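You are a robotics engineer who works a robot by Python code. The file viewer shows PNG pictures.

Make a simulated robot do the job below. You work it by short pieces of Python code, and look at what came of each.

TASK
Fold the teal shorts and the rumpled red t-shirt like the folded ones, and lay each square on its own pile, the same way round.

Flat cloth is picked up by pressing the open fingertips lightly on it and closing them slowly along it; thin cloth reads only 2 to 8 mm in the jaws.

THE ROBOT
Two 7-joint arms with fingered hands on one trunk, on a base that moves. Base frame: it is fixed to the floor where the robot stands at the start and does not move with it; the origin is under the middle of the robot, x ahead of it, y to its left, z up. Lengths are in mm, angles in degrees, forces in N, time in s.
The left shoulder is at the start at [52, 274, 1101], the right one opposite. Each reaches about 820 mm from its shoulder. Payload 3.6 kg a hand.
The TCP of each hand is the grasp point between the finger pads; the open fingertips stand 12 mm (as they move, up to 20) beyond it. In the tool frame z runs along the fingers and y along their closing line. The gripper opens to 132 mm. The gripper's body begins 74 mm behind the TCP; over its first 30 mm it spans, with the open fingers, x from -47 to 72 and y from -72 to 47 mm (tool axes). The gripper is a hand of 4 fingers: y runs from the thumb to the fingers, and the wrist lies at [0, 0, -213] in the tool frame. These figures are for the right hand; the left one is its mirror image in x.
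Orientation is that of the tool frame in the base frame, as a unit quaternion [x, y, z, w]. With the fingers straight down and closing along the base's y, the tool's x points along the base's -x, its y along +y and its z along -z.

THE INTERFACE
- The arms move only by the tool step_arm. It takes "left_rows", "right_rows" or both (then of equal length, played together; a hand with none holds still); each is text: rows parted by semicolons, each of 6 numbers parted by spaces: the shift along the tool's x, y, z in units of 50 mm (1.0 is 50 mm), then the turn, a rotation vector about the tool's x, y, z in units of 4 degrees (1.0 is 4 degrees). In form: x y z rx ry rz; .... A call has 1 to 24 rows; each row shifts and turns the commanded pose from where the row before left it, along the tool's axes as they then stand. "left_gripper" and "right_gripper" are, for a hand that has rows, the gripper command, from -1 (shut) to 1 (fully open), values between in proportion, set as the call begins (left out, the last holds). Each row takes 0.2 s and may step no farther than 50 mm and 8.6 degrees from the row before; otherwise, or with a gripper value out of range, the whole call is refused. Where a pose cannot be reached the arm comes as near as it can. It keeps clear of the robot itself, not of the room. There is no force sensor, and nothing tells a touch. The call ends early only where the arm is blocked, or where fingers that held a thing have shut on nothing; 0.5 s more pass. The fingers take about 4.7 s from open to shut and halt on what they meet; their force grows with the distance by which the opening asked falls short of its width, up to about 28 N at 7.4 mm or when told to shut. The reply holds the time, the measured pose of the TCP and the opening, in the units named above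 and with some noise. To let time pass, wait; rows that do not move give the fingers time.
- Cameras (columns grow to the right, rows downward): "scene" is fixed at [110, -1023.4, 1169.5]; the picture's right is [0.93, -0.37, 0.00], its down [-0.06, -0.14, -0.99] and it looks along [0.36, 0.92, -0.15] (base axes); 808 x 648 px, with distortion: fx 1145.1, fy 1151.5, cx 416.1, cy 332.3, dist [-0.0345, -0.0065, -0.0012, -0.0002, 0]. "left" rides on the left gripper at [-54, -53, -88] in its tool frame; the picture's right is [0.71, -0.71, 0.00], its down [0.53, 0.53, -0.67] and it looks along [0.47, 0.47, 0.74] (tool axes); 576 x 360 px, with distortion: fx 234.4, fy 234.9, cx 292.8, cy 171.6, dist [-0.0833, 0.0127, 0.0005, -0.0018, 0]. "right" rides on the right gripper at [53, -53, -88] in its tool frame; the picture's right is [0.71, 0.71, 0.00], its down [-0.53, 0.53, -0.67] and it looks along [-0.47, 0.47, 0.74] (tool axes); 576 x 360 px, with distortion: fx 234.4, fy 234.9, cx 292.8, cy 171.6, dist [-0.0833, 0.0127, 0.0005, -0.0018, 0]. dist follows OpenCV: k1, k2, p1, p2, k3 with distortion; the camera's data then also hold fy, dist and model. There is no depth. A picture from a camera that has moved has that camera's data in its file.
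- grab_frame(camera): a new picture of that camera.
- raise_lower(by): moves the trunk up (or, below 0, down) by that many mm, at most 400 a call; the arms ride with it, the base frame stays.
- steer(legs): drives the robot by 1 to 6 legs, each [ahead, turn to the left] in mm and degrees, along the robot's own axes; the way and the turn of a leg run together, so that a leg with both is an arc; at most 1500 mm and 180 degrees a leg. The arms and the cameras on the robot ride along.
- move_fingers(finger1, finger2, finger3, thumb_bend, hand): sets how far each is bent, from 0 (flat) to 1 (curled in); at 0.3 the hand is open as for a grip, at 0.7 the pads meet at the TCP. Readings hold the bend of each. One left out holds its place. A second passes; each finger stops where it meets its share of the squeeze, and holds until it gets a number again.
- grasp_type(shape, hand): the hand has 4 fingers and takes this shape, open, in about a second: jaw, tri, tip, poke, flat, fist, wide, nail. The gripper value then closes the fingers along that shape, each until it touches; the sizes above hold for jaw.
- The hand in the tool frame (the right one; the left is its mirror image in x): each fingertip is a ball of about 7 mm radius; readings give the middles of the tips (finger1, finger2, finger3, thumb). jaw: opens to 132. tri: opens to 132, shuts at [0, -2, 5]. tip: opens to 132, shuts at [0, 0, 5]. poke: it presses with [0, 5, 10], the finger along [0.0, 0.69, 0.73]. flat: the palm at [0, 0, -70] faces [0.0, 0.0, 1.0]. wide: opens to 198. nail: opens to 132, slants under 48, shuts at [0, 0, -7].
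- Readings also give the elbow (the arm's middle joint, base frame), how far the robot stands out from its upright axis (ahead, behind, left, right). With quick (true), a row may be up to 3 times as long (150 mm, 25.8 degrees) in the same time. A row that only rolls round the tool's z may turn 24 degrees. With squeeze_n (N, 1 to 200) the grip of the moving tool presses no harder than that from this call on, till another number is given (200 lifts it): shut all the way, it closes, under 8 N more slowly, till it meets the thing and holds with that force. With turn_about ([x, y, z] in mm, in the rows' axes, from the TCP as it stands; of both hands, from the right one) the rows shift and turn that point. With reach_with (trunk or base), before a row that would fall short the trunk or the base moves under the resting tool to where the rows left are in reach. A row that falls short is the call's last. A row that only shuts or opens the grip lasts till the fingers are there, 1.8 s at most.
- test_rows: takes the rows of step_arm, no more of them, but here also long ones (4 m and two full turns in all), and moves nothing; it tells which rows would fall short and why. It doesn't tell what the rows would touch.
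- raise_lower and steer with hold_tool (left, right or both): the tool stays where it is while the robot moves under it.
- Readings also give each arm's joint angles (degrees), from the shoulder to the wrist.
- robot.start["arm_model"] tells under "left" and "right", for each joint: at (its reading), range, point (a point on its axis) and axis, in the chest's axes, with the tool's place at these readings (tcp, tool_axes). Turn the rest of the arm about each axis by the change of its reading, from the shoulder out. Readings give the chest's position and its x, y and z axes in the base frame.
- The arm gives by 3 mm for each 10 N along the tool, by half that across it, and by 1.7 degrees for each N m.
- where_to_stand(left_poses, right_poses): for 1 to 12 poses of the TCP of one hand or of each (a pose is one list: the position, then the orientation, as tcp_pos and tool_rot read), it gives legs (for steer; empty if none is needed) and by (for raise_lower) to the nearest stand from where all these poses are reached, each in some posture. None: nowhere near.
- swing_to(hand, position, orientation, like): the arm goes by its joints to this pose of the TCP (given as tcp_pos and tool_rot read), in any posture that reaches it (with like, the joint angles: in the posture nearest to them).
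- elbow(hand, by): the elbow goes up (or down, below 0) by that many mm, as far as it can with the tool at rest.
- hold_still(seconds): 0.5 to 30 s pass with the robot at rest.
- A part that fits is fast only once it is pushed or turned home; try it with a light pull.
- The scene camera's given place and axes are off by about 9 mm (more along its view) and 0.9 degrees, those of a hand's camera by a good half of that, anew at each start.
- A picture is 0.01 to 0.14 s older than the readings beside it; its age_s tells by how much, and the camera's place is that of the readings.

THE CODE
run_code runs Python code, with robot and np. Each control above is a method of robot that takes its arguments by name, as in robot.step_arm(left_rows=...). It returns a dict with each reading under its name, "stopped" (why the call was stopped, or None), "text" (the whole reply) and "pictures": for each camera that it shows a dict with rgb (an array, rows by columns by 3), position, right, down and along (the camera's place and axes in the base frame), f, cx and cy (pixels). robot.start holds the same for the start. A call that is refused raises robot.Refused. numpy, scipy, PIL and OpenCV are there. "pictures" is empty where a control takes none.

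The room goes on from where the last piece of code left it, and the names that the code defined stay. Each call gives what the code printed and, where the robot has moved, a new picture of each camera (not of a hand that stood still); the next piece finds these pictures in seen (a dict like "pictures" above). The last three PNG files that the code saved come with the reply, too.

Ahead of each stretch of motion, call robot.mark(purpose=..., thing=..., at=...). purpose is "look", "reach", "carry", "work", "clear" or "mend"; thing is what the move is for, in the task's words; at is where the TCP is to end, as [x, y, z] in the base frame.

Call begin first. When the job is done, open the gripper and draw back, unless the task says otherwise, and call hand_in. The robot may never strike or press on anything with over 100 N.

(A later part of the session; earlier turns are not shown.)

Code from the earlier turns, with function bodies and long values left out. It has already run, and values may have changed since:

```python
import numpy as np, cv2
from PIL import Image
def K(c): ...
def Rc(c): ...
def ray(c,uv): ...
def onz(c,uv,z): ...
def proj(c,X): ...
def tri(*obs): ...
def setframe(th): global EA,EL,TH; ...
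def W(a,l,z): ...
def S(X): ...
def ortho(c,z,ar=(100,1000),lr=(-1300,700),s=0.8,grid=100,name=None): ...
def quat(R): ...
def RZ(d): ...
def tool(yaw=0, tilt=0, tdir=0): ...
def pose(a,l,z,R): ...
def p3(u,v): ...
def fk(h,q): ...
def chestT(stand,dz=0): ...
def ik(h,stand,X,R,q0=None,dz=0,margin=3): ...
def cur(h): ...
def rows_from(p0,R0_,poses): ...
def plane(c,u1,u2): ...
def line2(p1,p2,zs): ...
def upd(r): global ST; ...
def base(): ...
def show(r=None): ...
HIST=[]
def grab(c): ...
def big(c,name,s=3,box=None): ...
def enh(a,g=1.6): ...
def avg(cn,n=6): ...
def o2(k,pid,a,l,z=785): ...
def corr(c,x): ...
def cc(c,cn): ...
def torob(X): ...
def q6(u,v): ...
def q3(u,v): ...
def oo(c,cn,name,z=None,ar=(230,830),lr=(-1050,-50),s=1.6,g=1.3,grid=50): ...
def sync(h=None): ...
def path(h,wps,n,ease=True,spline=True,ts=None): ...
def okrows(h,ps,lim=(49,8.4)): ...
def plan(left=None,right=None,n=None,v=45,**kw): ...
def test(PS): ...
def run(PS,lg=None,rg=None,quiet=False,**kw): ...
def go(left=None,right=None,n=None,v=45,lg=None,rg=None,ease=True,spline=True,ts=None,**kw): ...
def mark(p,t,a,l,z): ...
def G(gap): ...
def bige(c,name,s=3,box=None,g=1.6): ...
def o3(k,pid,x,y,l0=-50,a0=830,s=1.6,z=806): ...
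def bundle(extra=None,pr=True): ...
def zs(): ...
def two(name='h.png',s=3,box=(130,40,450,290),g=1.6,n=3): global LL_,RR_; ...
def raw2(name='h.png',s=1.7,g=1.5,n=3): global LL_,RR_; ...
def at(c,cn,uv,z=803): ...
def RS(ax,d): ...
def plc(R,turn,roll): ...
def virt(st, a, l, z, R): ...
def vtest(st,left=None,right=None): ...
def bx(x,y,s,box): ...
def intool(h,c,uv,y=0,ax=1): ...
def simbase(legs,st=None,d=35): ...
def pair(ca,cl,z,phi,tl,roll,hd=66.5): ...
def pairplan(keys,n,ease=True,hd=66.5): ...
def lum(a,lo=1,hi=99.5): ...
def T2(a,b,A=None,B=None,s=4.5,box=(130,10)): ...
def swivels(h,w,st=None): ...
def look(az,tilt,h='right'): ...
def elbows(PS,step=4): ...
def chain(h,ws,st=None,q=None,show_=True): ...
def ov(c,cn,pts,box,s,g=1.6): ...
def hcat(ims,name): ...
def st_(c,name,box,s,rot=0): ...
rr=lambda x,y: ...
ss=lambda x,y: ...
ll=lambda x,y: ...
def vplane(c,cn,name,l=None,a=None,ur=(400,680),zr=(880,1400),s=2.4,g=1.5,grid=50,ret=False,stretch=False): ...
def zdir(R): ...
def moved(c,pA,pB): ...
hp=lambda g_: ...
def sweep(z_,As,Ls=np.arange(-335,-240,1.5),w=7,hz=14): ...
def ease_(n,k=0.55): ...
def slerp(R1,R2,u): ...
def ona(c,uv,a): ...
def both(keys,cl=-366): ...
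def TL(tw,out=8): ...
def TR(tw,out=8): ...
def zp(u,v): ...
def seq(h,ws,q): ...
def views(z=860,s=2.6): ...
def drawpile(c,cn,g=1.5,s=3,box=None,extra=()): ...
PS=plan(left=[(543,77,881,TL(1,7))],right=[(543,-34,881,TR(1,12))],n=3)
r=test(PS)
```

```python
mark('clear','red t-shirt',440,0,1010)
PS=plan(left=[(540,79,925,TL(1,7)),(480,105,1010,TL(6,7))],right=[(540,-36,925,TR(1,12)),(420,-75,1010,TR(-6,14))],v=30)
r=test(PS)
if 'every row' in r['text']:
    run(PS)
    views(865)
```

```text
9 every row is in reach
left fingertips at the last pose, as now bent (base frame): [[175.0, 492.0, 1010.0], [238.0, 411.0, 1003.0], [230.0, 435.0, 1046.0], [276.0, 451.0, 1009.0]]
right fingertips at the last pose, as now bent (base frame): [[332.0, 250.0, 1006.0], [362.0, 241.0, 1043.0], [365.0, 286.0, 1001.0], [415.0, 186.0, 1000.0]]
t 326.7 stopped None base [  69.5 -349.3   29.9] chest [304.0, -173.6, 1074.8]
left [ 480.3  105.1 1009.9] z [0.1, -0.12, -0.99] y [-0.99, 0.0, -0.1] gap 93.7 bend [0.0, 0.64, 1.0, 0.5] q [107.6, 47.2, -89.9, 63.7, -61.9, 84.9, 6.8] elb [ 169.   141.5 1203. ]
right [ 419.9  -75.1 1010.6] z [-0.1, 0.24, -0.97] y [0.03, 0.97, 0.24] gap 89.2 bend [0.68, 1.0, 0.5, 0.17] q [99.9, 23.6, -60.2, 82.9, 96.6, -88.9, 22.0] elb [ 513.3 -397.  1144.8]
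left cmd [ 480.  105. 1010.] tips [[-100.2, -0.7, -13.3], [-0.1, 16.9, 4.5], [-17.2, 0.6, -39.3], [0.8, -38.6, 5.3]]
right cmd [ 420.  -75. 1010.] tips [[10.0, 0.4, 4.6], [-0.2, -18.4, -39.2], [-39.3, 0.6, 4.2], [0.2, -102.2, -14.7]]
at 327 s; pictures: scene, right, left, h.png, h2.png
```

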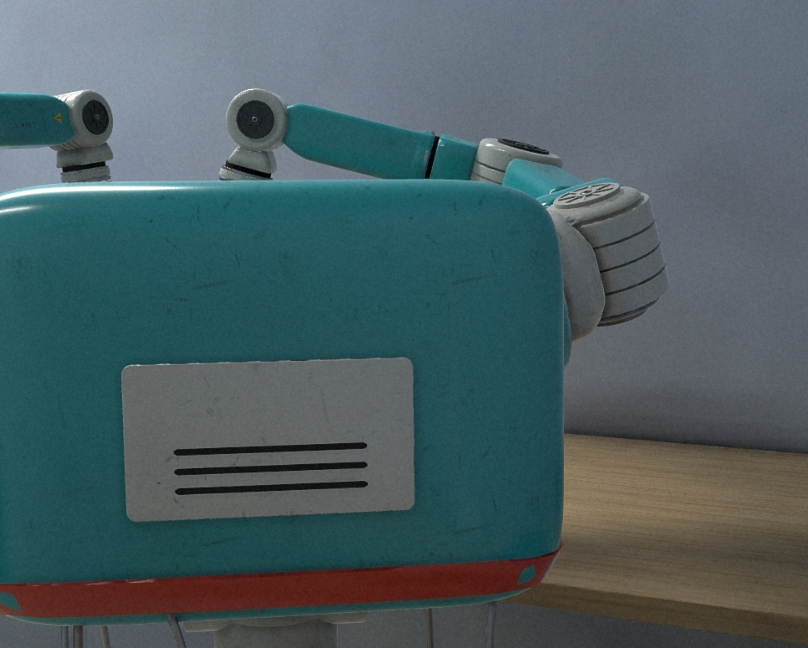

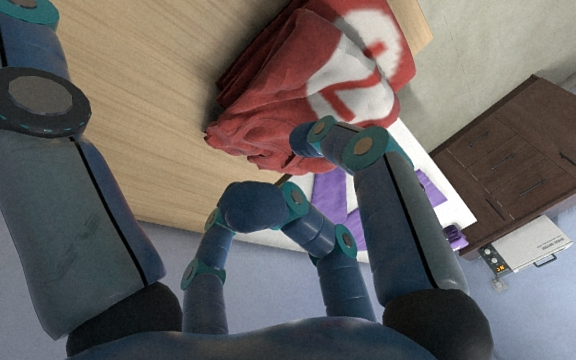

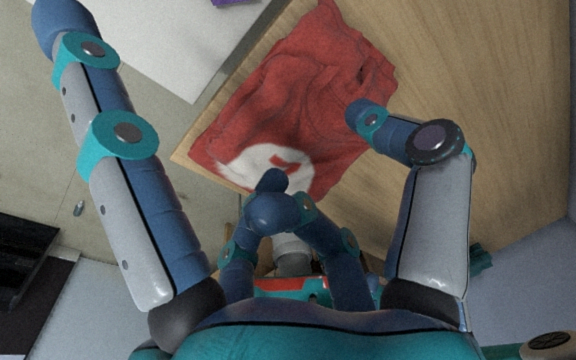

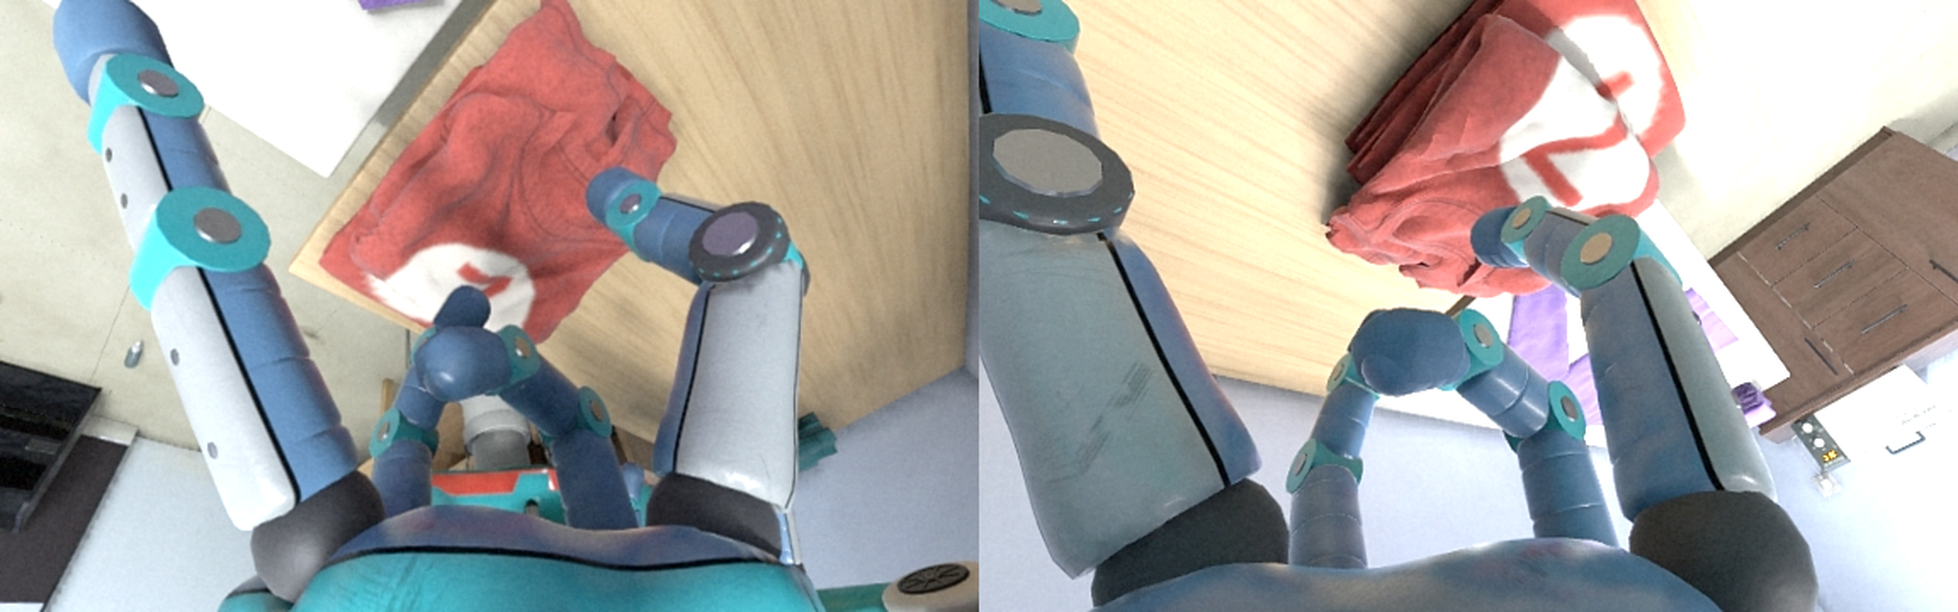

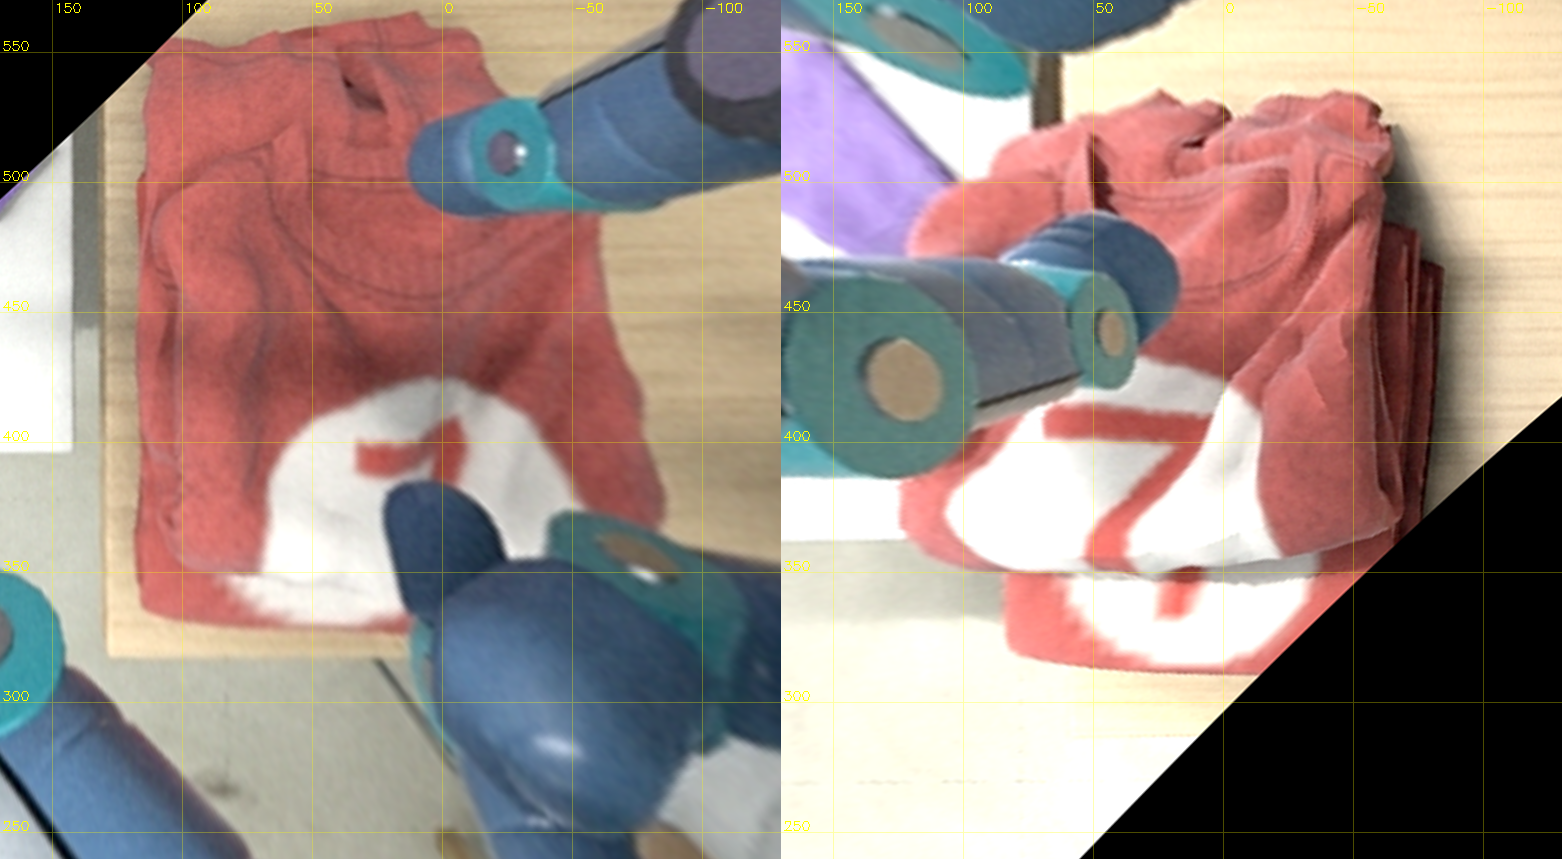

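```python
LL_=avg('left',8);RR_=avg('right',8)
L0,R0_=LL_,RR_
def zoomg(c,box,s,g=1.4,step=10):
    from PIL import ImageDraw
    im=Image.fromarray(enh(c['rgb'],g)[box[1]:box[3],box[0]:box[2]]).resize(((box[2]-box[0])*s,(box[3]-box[1])*s),Image.BICUBIC);d=ImageDraw.Draw(im)
    for u in range(-(-box[0]//step)*step,box[2],step):
        x=(u-box[0]+.5)*s;d.line([(x,0),(x,8)],fill=(255,255,0))
        if u%20==0:d.text((x+2,8),str(u),fill=(0,0,255))
    for v in range(-(-box[1]//step)*step,box[3],step):
        y=(v-box[1]+.5)*s;d.line([(0,y),(8,y)],fill=(255,255,0))
        if v%20==0:d.text((10,y-5),str(v),fill=(0,0,255))
    return im
zoomg(LL_,(170,0,420,215),6).save('h1.png');zoomg(RR_,(190,0,440,190),6).save('h2.png')
print(np.round(S(LL_['position'])),np.round(S(RR_['position'])))
```

```text
[ 524.  169. 1094.] [ 374. -149. 1088.]
at 327 s; pictures: h1.png, h2.png
```

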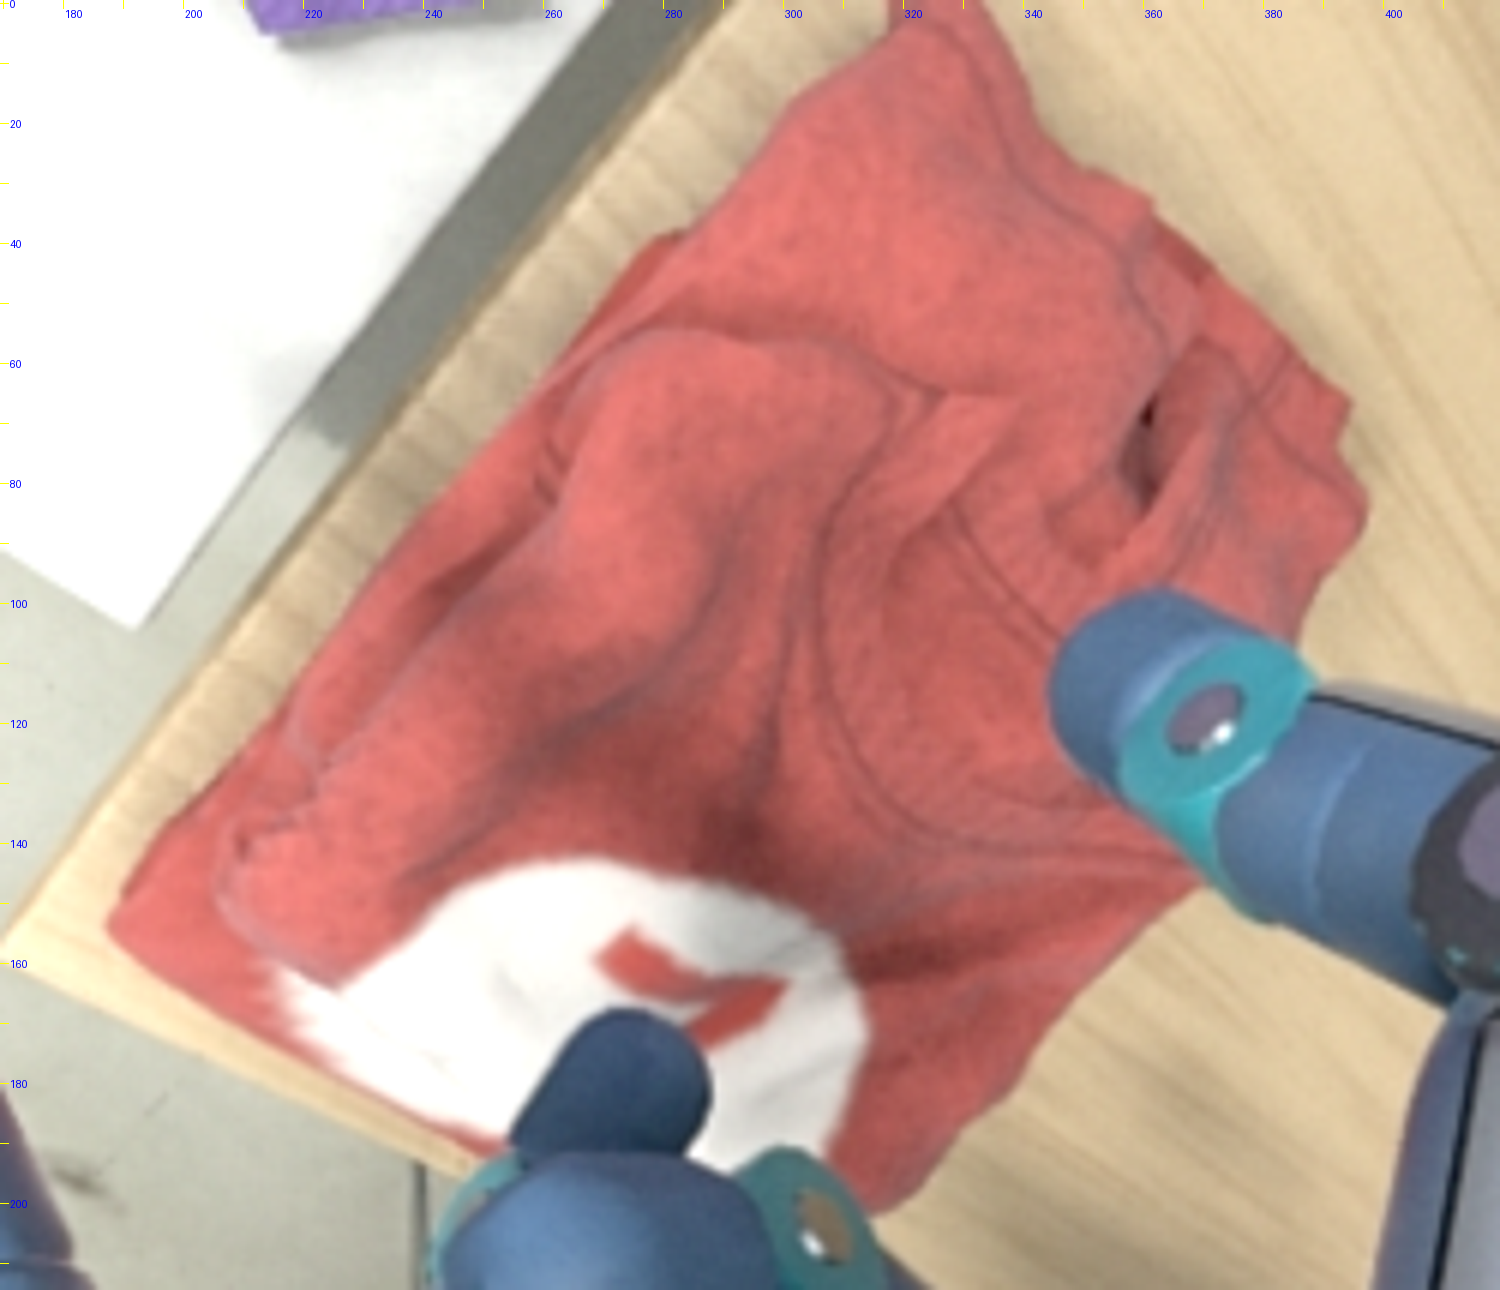

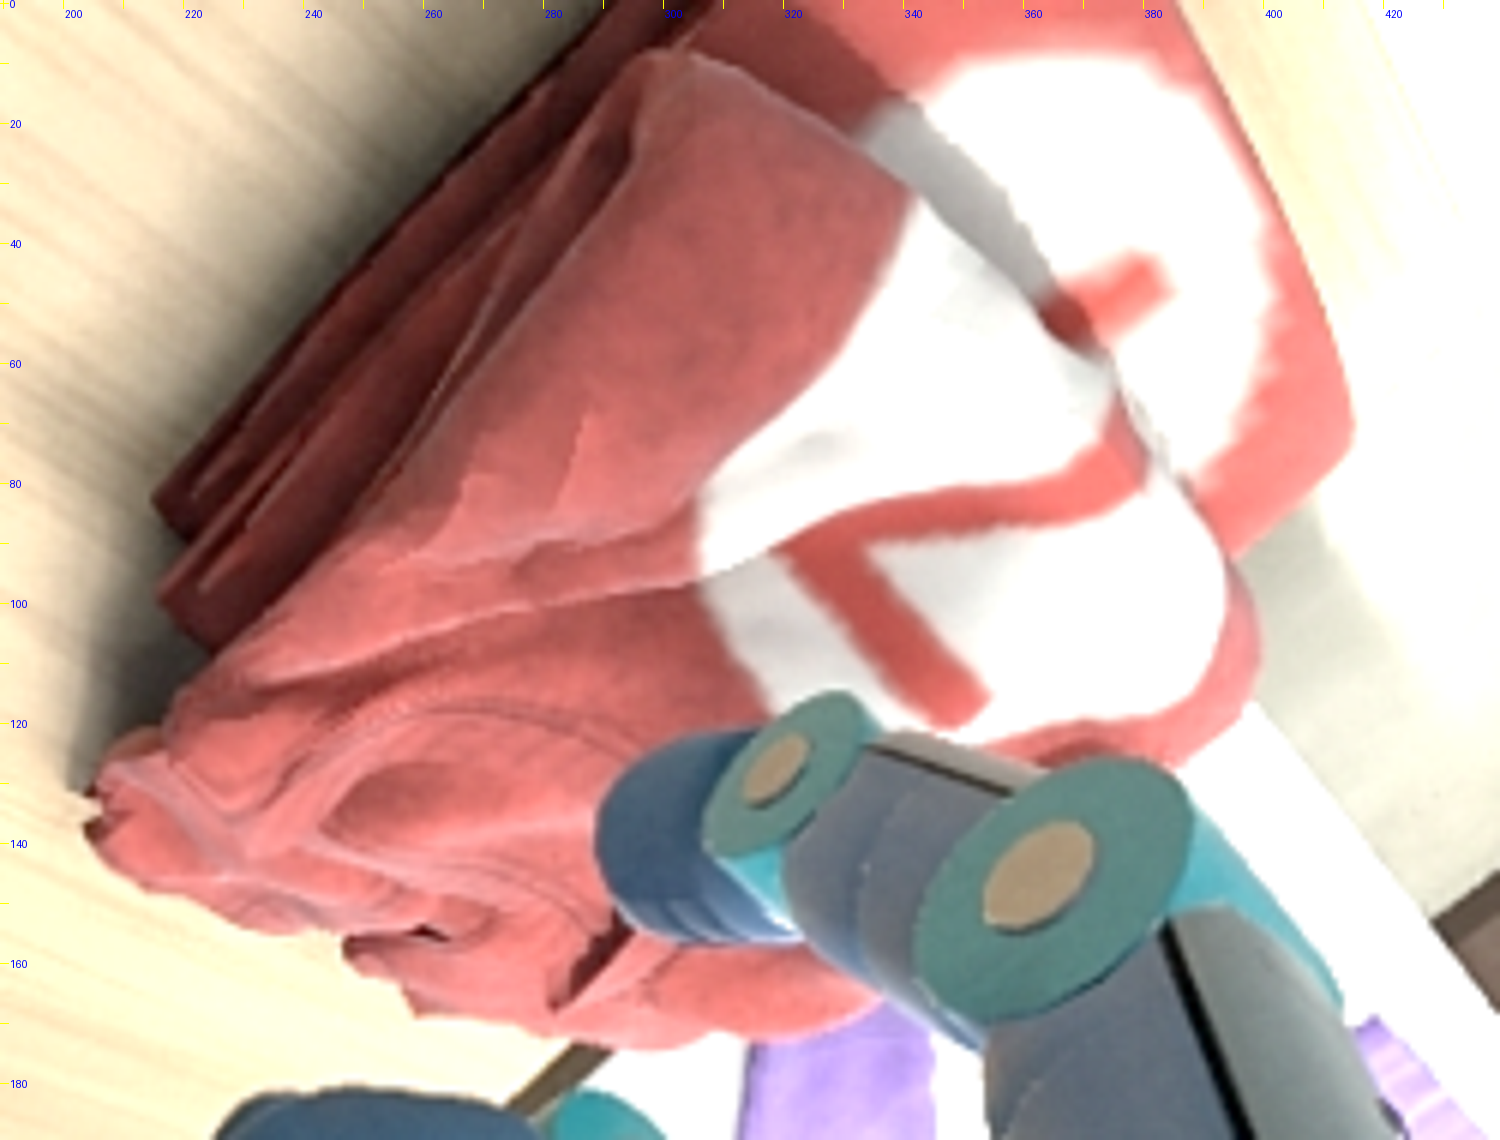

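```python
def pl(x,y): return (170+x/6-.5,y/6-.5)
def pr(x,y): return (190+x/6-.5,y/6-.5)
pairs=dict(bar_low_left=((592,963),(990,697)),bar_up_left=((635,926),(950,728)),seven_corner=((790,982),(775,548)),collarL=((1020,400),(553,1008)),pileNL=((106,928),(1355,430)),hole=((1148,412),(432,933)),hemmid=((1152,200),(413,1015)),hemR=((1350,402),(85,828)),neckfrontL=((890,560),(620,930)),disc_right=((868,1030),(700,490)),foldR=((890,1215),(660,50)))
for k,(a,b) in pairs.items():
    X,e=tri((cc(LL_,'left'),pl(*a)),(cc(RR_,'right'),pr(*b)));print(k,S(X),e)
```

```text
bar_low_left [400.2  46.  887.3] [0.4, 0.4]
bar_up_left [410.4  45.2 886.5] [1.6, 1.6]
seven_corner [410.8  -0.5 871.1] [2.3, 2.3]
collarL [522.3  53.8 860. ] [1.8, 1.8]
pileNL [311.3 108.3 835.4] [1.2, 1.2]
hole [534.7  26.6 842. ] [5.9, 5.9]
hemmid [562.1  49.2 830.5] [1.8, 1.8]
hemR [576.5 -35.2 797.4] [2.1, 2.1]
neckfrontL [491.2  48.9 862.5] [1.7, 1.7]
disc_right [412.5 -21.6 874.8] [3.3, 3.3]
foldR [373.7 -72.8 876.7] [3.7, 3.7]
at 327 s; pictures: none, as the robot has not moved
```

```python
print([(i,cn,np.round(S(c['position'])).tolist()) for i,(cn,c) in list(enumerate(HIST))[-12:]])
prevR=[c for cn,c in HIST if cn=='right' and abs(S(c['position'])[2]-955)<15 and S(c['position'])[0]>480][-1]
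prevL=[c for cn,c in HIST if cn=='left' and abs(S(c['position'])[2]-962)<15 and S(c['position'])[0]>590][-1]
print(S(prevR['position']),S(prevL['position']))
zoomg(prevR,(230,0,530,215),5,g=1.6).save('h1.png');zoomg(prevL,(150,40,420,260),6,g=1.6).save('h2.png')
```

```text
[(217, 'left', [558.0, 143.0, 950.0]), (218, 'right', [453.0, -108.0, 968.0]), (219, 'left', [562.0, 143.0, 943.0]), (220, 'right', [457.0, -107.0, 961.0]), (221, 'left', [581.0, 143.0, 955.0]), (222, 'right', [474.0, -108.0, 959.0]), (223, 'left', [594.0, 141.0, 961.0]), (224, 'right', [488.0, -106.0, 954.0]), (225, 'right', [374.0, -149.0, 1088.0]), (226, 'left', [524.0, 169.0, 1094.0]), (227, 'left', [524.0, 169.0, 1094.0]), (228, 'right', [374.0, -149.0, 1088.0])]
[ 488.2 -106.   954.5] [594.5 140.9 961. ]
at 327 s; pictures: h1.png, h2.png
```

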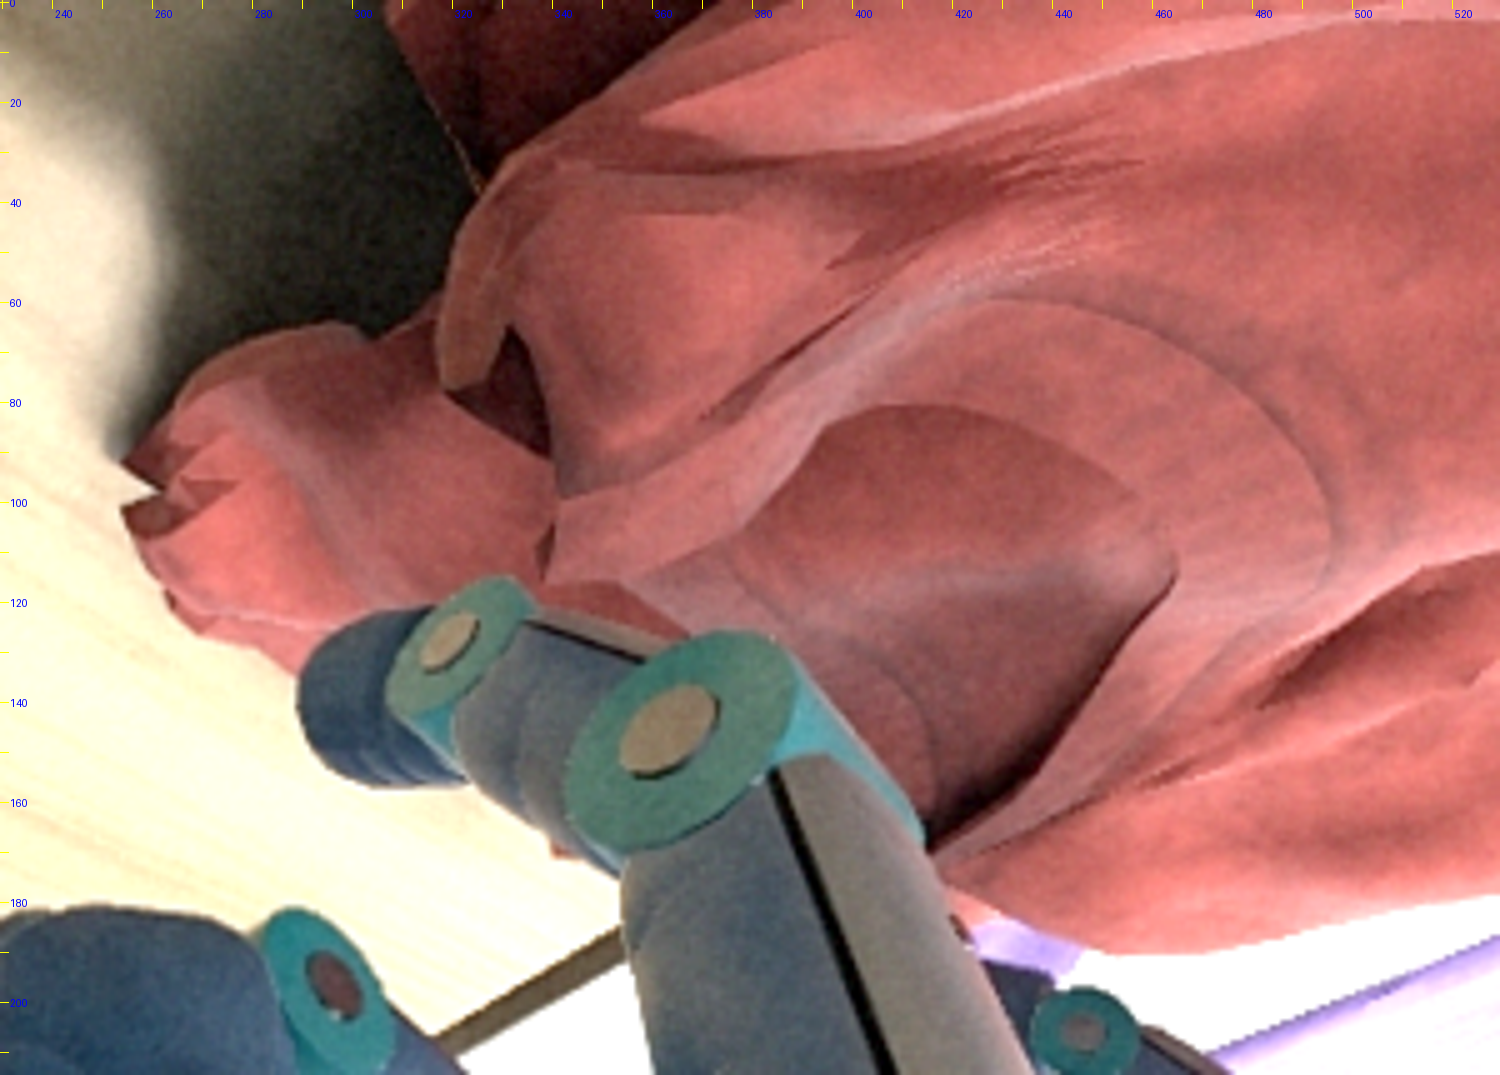

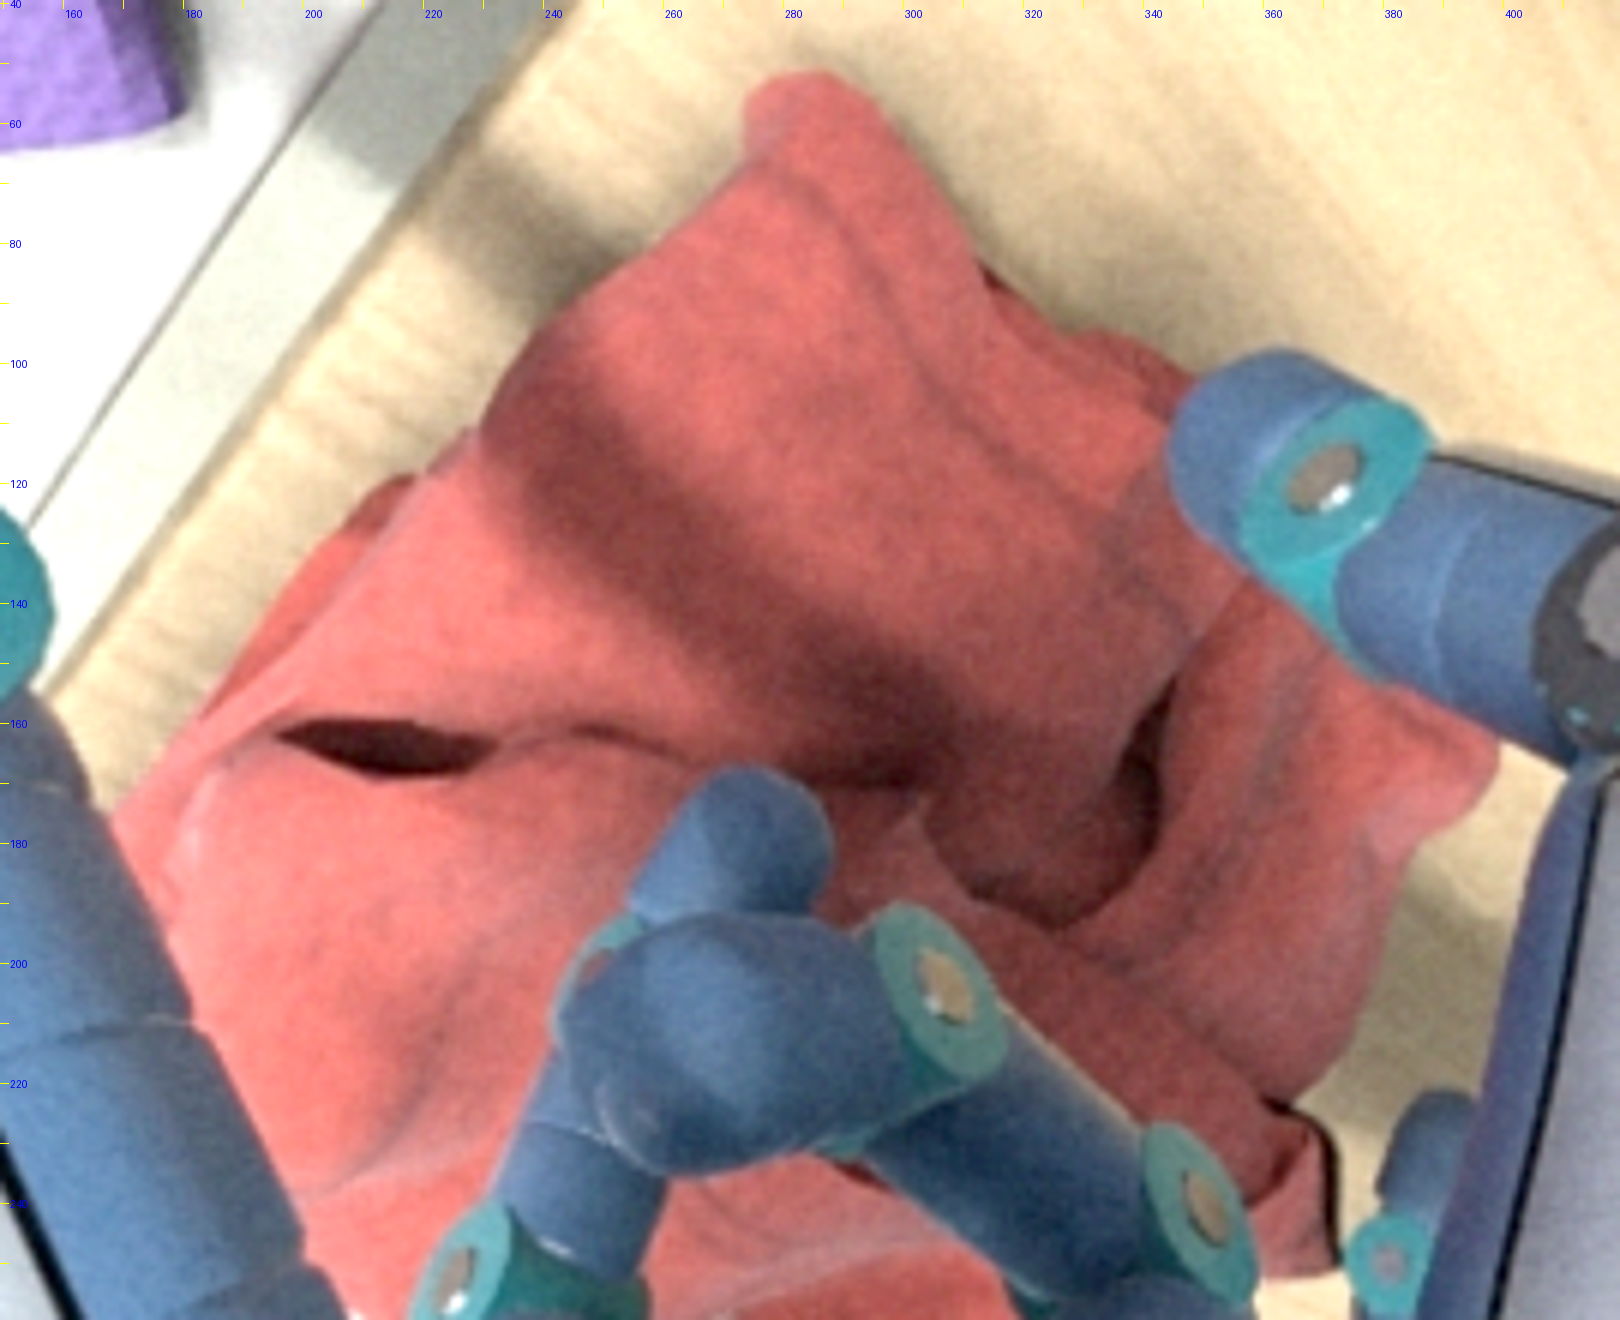

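```python
def ppr(x,y): return (230+x/5-.5,y/5-.5)
def ppl(x,y): return (150+x/6-.5,40+y/6-.5)
CL,CR,PL_,PR_=cc(L0,'left'),cc(R0_,'right'),cc(prevL,'left'),cc(prevR,'right')
T={'collarR':[(CR,pr(243,868)),(PR_,ppr(545,582))],
'collarR2':[(CR,pr(243,868)),(PR_,ppr(545,582)),(PL_,ppl(1330,1140))],
'neckjoin':[(CR,pr(320,828)),(PR_,ppr(735,535))],
'shoulderRout':[(CR,pr(165,745)),(PR_,ppr(443,390))],
'hemR':[(CR,pr(85,828)),(PR_,ppr(122,510))],
'hemR_b':[(CR,pr(85,828)),(PR_,ppr(122,510)),(CL,pl(1368,510)),(PL_,ppl(1497,760))],
'ridge':[(CR,pr(130,770)),(PR_,ppr(240,390))],
'hole':[(CL,pl(1148,412)),(PL_,ppl(1155,720))],
'holeend':[(CL,pl(1100,565)),(PL_,ppl(1050,925))],
'hemLstitch':[(CL,pl(925,22)),(PL_,ppl(775,170))],
'hemLside':[(CL,pl(795,100)),(PL_,ppl(540,325))],
'pileFL':[(CL,pl(660,235)),(PL_,ppl(395,478))],
'seamL':[(CL,pl(820,340)),(PL_,ppl(590,730))],
'seamLout':[(CL,pl(640,332)),(PL_,ppl(280,737))],
'valleyL':[(CL,pl(735,530)),(PL_,ppl(440,1020))],
}
for k,o in T.items():
    X,e=tri(*o);print(k,S(X),e)
```

```text
collarR [515.8 -34.7 873.5] [0.7, 0.7]
collarR2 [519. -33. 870.] [1.3, 2.4, 3.1]
neckjoin [501.3 -27.5 873.7] [1.8, 1.8]
shoulderRout [511.2 -51.5 859.9] [5.0, 5.0]
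hemR [562.7 -40.4 815.4] [1.2, 1.2]
hemR_b [562.5 -43.2 820.6] [3.4, 2.4, 2.9, 2.5]
ridge [536.3 -45.2 826.9] [0.8, 0.8]
hole [540.3  20.5 836.8] [0.1, 0.1]
holeend [514.6  12.3 850.5] [1.5, 1.5]
hemLstitch [553.6  96.5 817.4] [0.8, 0.8]
hemLside [529.1 107.2 829.7] [0.7, 0.7]
pileFL [497.4 106.3 819.2] [0.0, 0.0]
seamL [506.7  83.4 853.9] [0.3, 0.3]
seamLout [487.7 107.6 856.2] [0.1, 0.1]
valleyL [477.2  79.5 873. ] [0.3, 0.3]
at 327 s; pictures: none, as the robot has not moved
```

```python
mark('mend','red t-shirt',500,17,865)
r=upd(robot.move_fingers(thumb_bend=0.565,finger2=0.565,hand='left'))
r=upd(robot.move_fingers(finger3=0.565,finger1=0.565,hand='right'))
PS=plan(left=[(497,78,915,TL(-6,7)),(498,76,864,TL(-8,7))],right=[(498,-43,915,TR(-8,12)),(502,-41,866,TR(-8,12))],v=30)
r=test(PS)
if 'every row' in r['text']:
    run(PS)
    two('h2.png',s=3,g=1.6,n=3)
```

```text
8 every row is in reach
left fingertips at the last pose, as now bent (base frame): [[208.0, 485.0, 864.0], [262.0, 394.0, 863.0], [270.0, 435.0, 900.0], [303.0, 437.0, 854.0]]
right fingertips at the last pose, as now bent (base frame): [[352.0, 321.0, 865.0], [393.0, 326.0, 900.0], [390.0, 362.0, 857.0], [446.0, 270.0, 860.0]]
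t 330.5 stopped None base [  69.5 -349.3   29.9] chest [304.1, -173.4, 1072.2]
left [497.7  75.6 863.8] z [-0.14, -0.13, -0.98] y [-0.99, -0.0, 0.14] gap 90.6 bend [0.0, 0.56, 1.0, 0.56] q [96.7, 27.4, -94.2, 42.8, -63.3, 88.3, 2.4] elb [ 239.7   87.  1113. ]
right [502.2 -41.  866.7] z [-0.14, 0.21, -0.97] y [0.03, 0.98, 0.21] gap 93.0 bend [0.56, 1.0, 0.56, 0.17] q [89.4, 15.3, -67.4, 59.1, 91.0, -80.1, 0.5] elb [ 501.5 -373.6 1066.9]
left cmd [498.  76. 864.] tips [[-100.2, -0.7, -13.3], [0.1, 30.2, 4.9], [-17.2, 0.6, -39.3], [-0.1, -29.5, 4.6]]
right cmd [502. -41. 866.] tips [[30.5, 0.0, 5.3], [-0.2, -18.4, -39.2], [-30.3, -0.2, 4.8], [0.2, -102.2, -14.7]]
at 331 s; pictures: scene, right, left, h2.png
```

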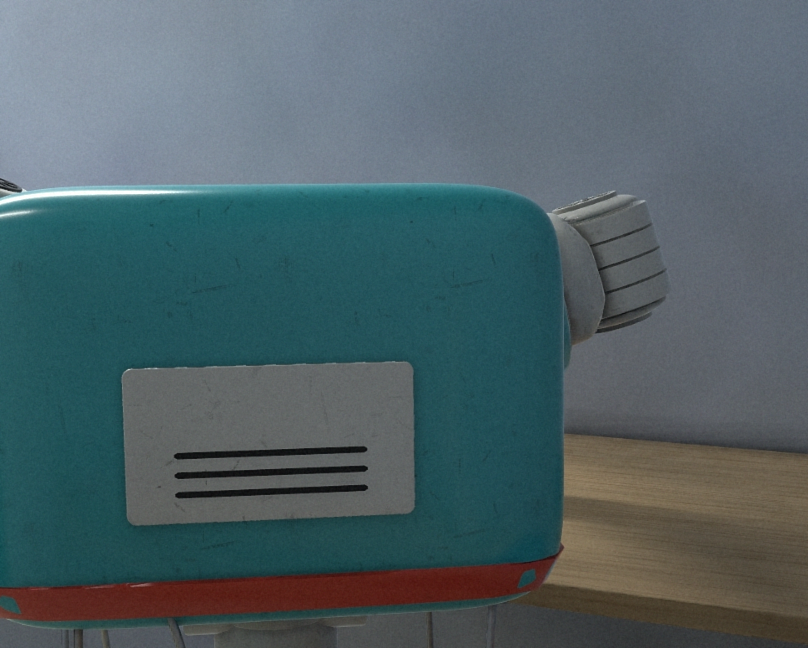

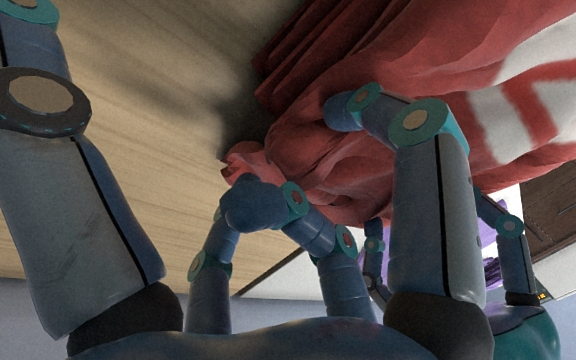

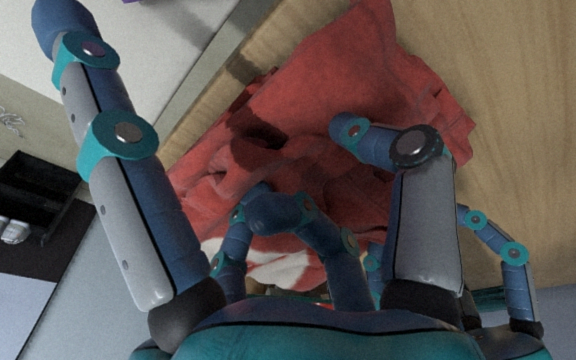

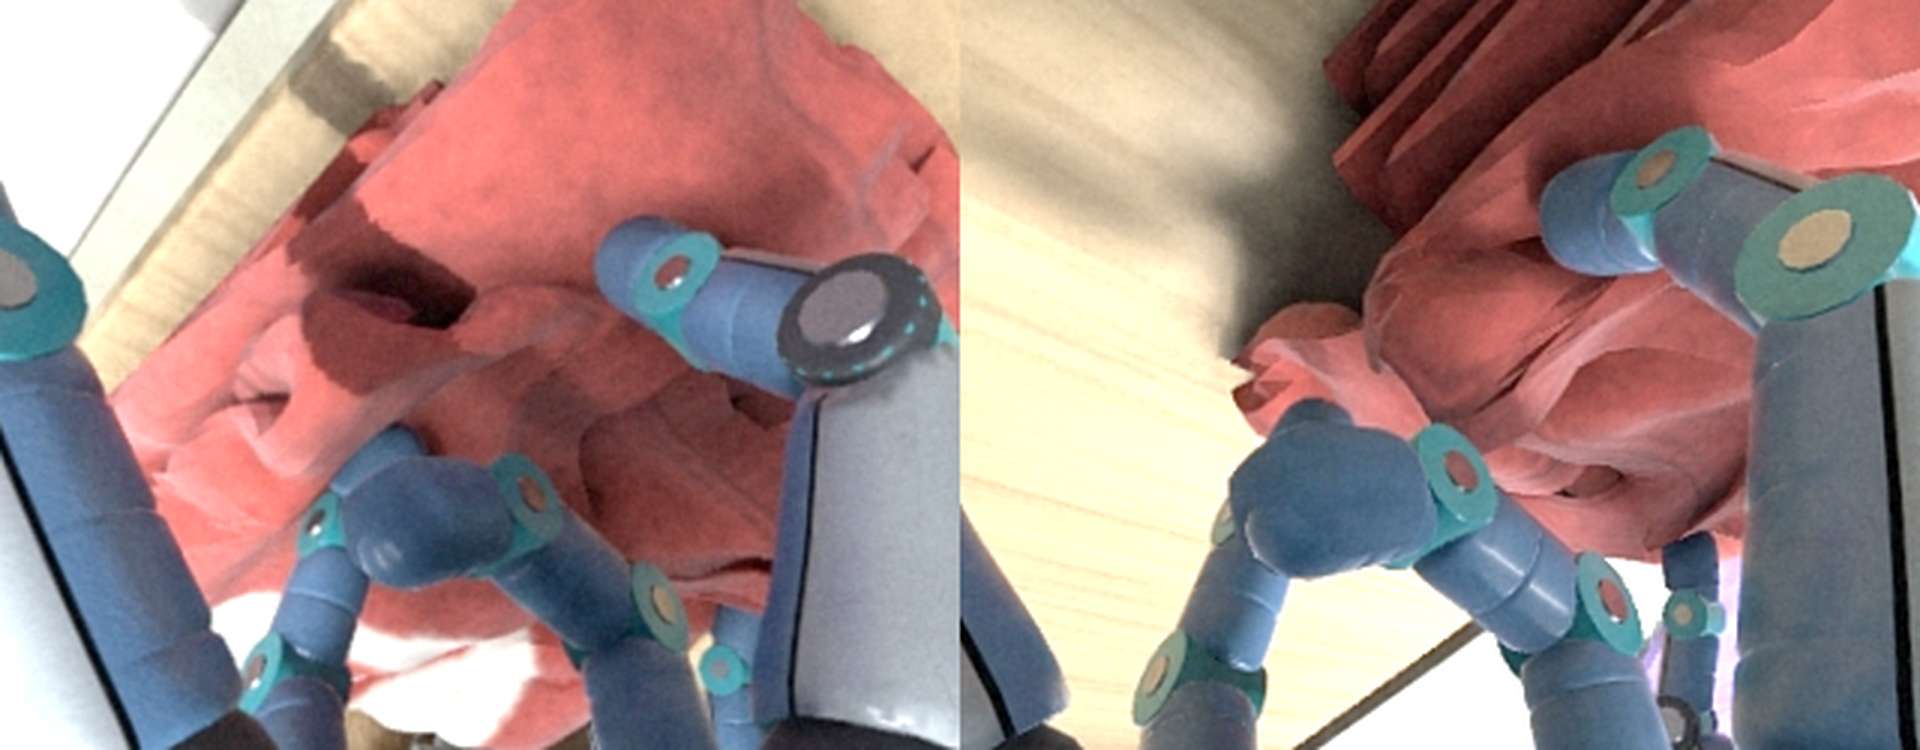

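```python
r=upd(robot.move_fingers(thumb_bend=0.79,finger2=0.79,hand='left'))
r=upd(robot.move_fingers(finger3=0.79,finger1=0.79,hand='right'))
show();print(r['left_fingertips'],r['right_fingertips'])
two('h2.png',s=3,g=1.6,n=3)
```

```text
t 333.2 stopped None base [  69.5 -349.3   29.9] chest [303.9, -173.3, 1072.1]
left [497.6  75.8 863.5] z [-0.14, -0.13, -0.98] y [-0.99, -0.0, 0.14] gap 85.7 bend [0.0, 0.68, 1.0, 0.72] q [96.6, 27.4, -94.2, 42.9, -63.3, 88.3, 2.4] elb [ 239.7   87.  1113. ]
right [501.9 -40.9 866.2] z [-0.14, 0.21, -0.97] y [0.03, 0.98, 0.21] gap 88.5 bend [0.71, 1.0, 0.71, 0.17] q [89.3, 15.3, -67.4, 59.1, 90.9, -80.0, 0.5] elb [ 501.5 -373.6 1066.9]
[[-100.2, -0.7, -13.3], [0.0, 10.8, 3.1], [-17.2, 0.6, -39.3], [-0.2, -2.0, 2.0]] [[7.8, 0.2, 2.1], [-0.2, -18.4, -39.2], [-7.6, 0.7, 1.4], [0.2, -102.2, -14.7]]
at 334 s; pictures: scene, right, left, h2.png
```

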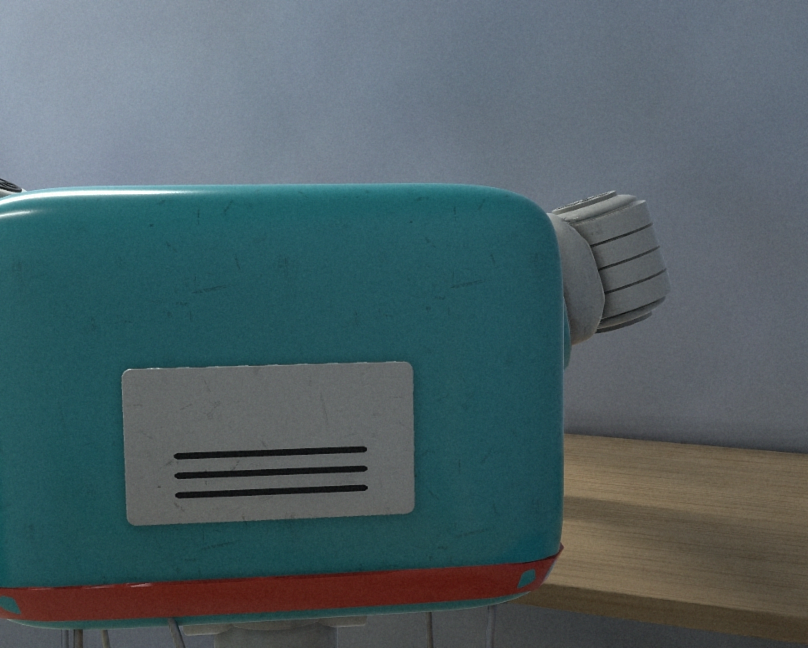

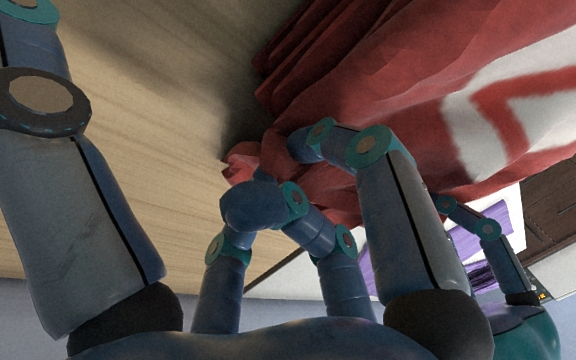

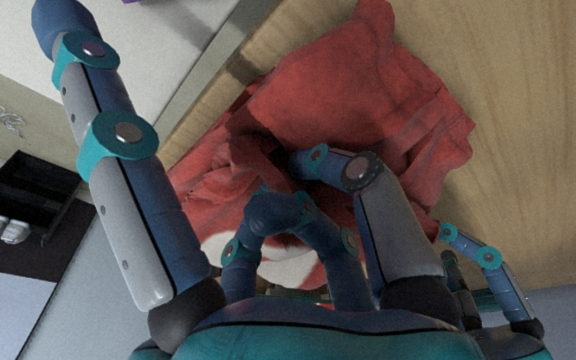

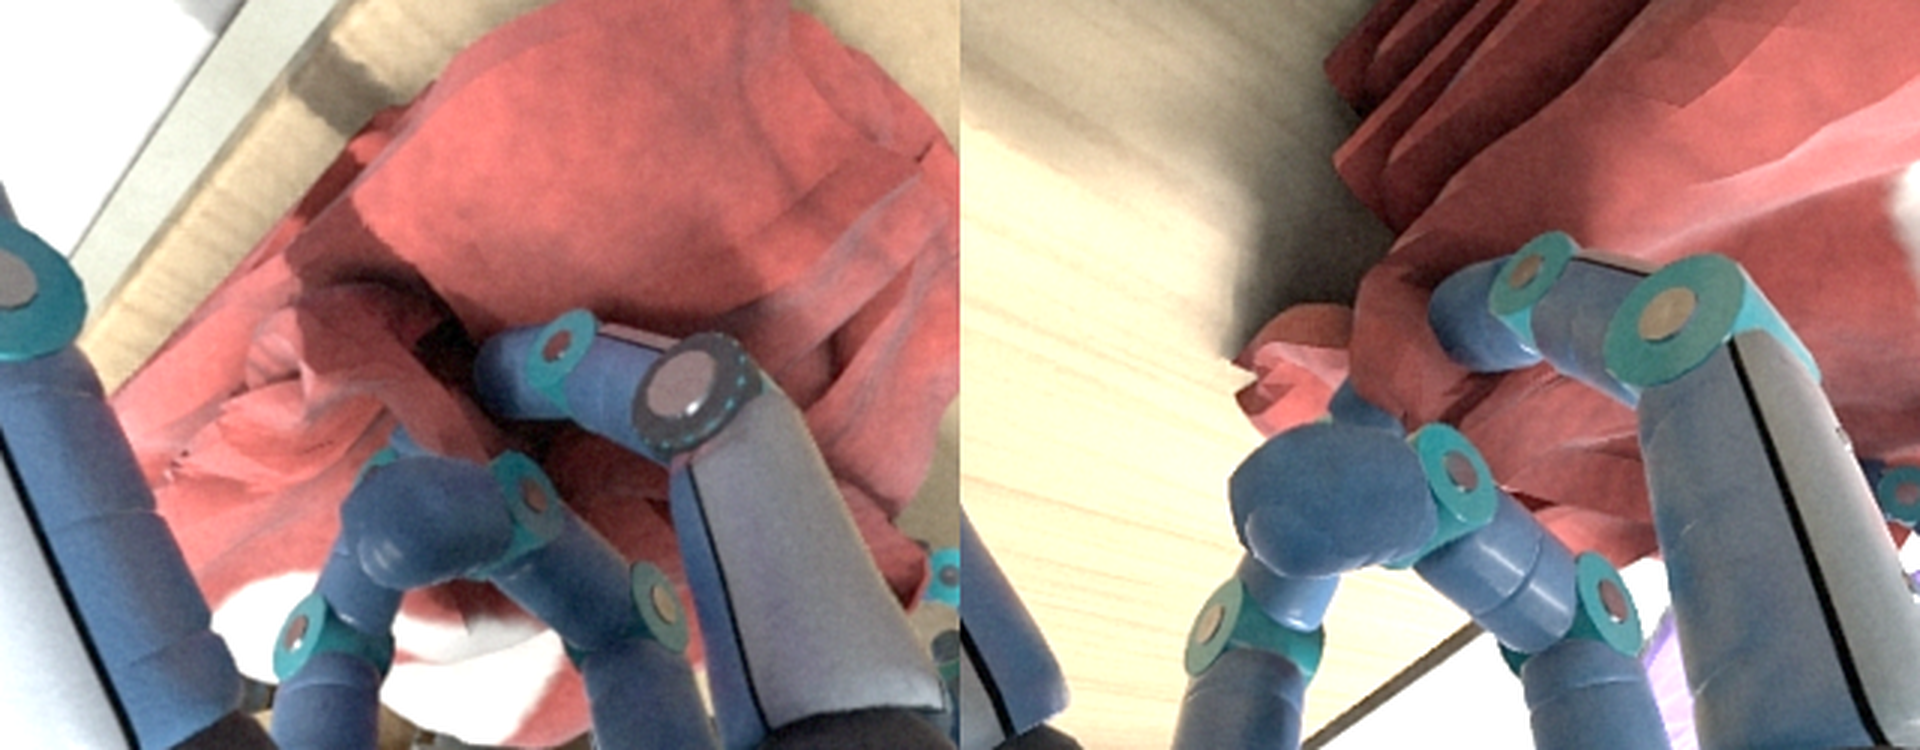

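```python
mark('mend','red t-shirt',540,19,885)
PS=plan(left=[(503,77,895,TL(-7,7)),(522,78,900,TL(-3,7)),(539,79,887,TL(0,7))],right=[(506,-40,897,TR(-7,12)),(524,-39,901,TR(-3,12)),(541,-38,888,TR(0,12))],n=7,v=30)
r=test(PS)
if 'every row' in r['text']:
    run(PS)
    LL_=avg('left',4);RR_=avg('right',4)
    drawpile(LL_,'left').save('h1.png');drawpile(RR_,'right').save('h2.png')
```

```text
7 every row is in reach
left fingertips at the last pose, as now bent (base frame): [[234.0, 517.0, 887.0], [301.0, 440.0, 884.0], [292.0, 463.0, 923.0], [310.0, 450.0, 885.0]]
right fingertips at the last pose, as now bent (base frame): [[389.0, 366.0, 885.0], [414.0, 353.0, 923.0], [400.0, 376.0, 886.0], [471.0, 301.0, 882.0]]
t 335.5 stopped None base [  69.5 -349.3   29.9] chest [304.0, -173.7, 1074.8]
left [539.4  78.6 886.5] z [0.0, -0.12, -0.99] y [-1.0, -0.0, -0.0] gap 85.7 bend [0.0, 0.68, 1.0, 0.72] q [97.8, 23.5, -92.1, 33.6, -64.1, 84.8, -2.4] elb [ 251.    67.6 1117.9]
right [541.2 -37.9 888.3] z [-0.0, 0.21, -0.98] y [0.0, 0.98, 0.21] gap 88.5 bend [0.71, 1.0, 0.71, 0.17] q [93.0, 15.4, -69.5, 55.1, 87.7, -80.1, -2.6] elb [ 499.  -369.4 1089.1]
left cmd [539.  79. 887.] tips [[-100.2, -0.7, -13.3], [0.0, 10.8, 3.1], [-17.2, 0.6, -39.3], [-0.1, -2.6, 1.4]]
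right cmd [541. -38. 888.] tips [[8.2, -0.2, 3.0], [-0.2, -18.4, -39.2], [-7.6, 0.7, 1.4], [0.2, -102.2, -14.7]]
at 336 s; pictures: scene, right, left, h1.png, h2.png
```

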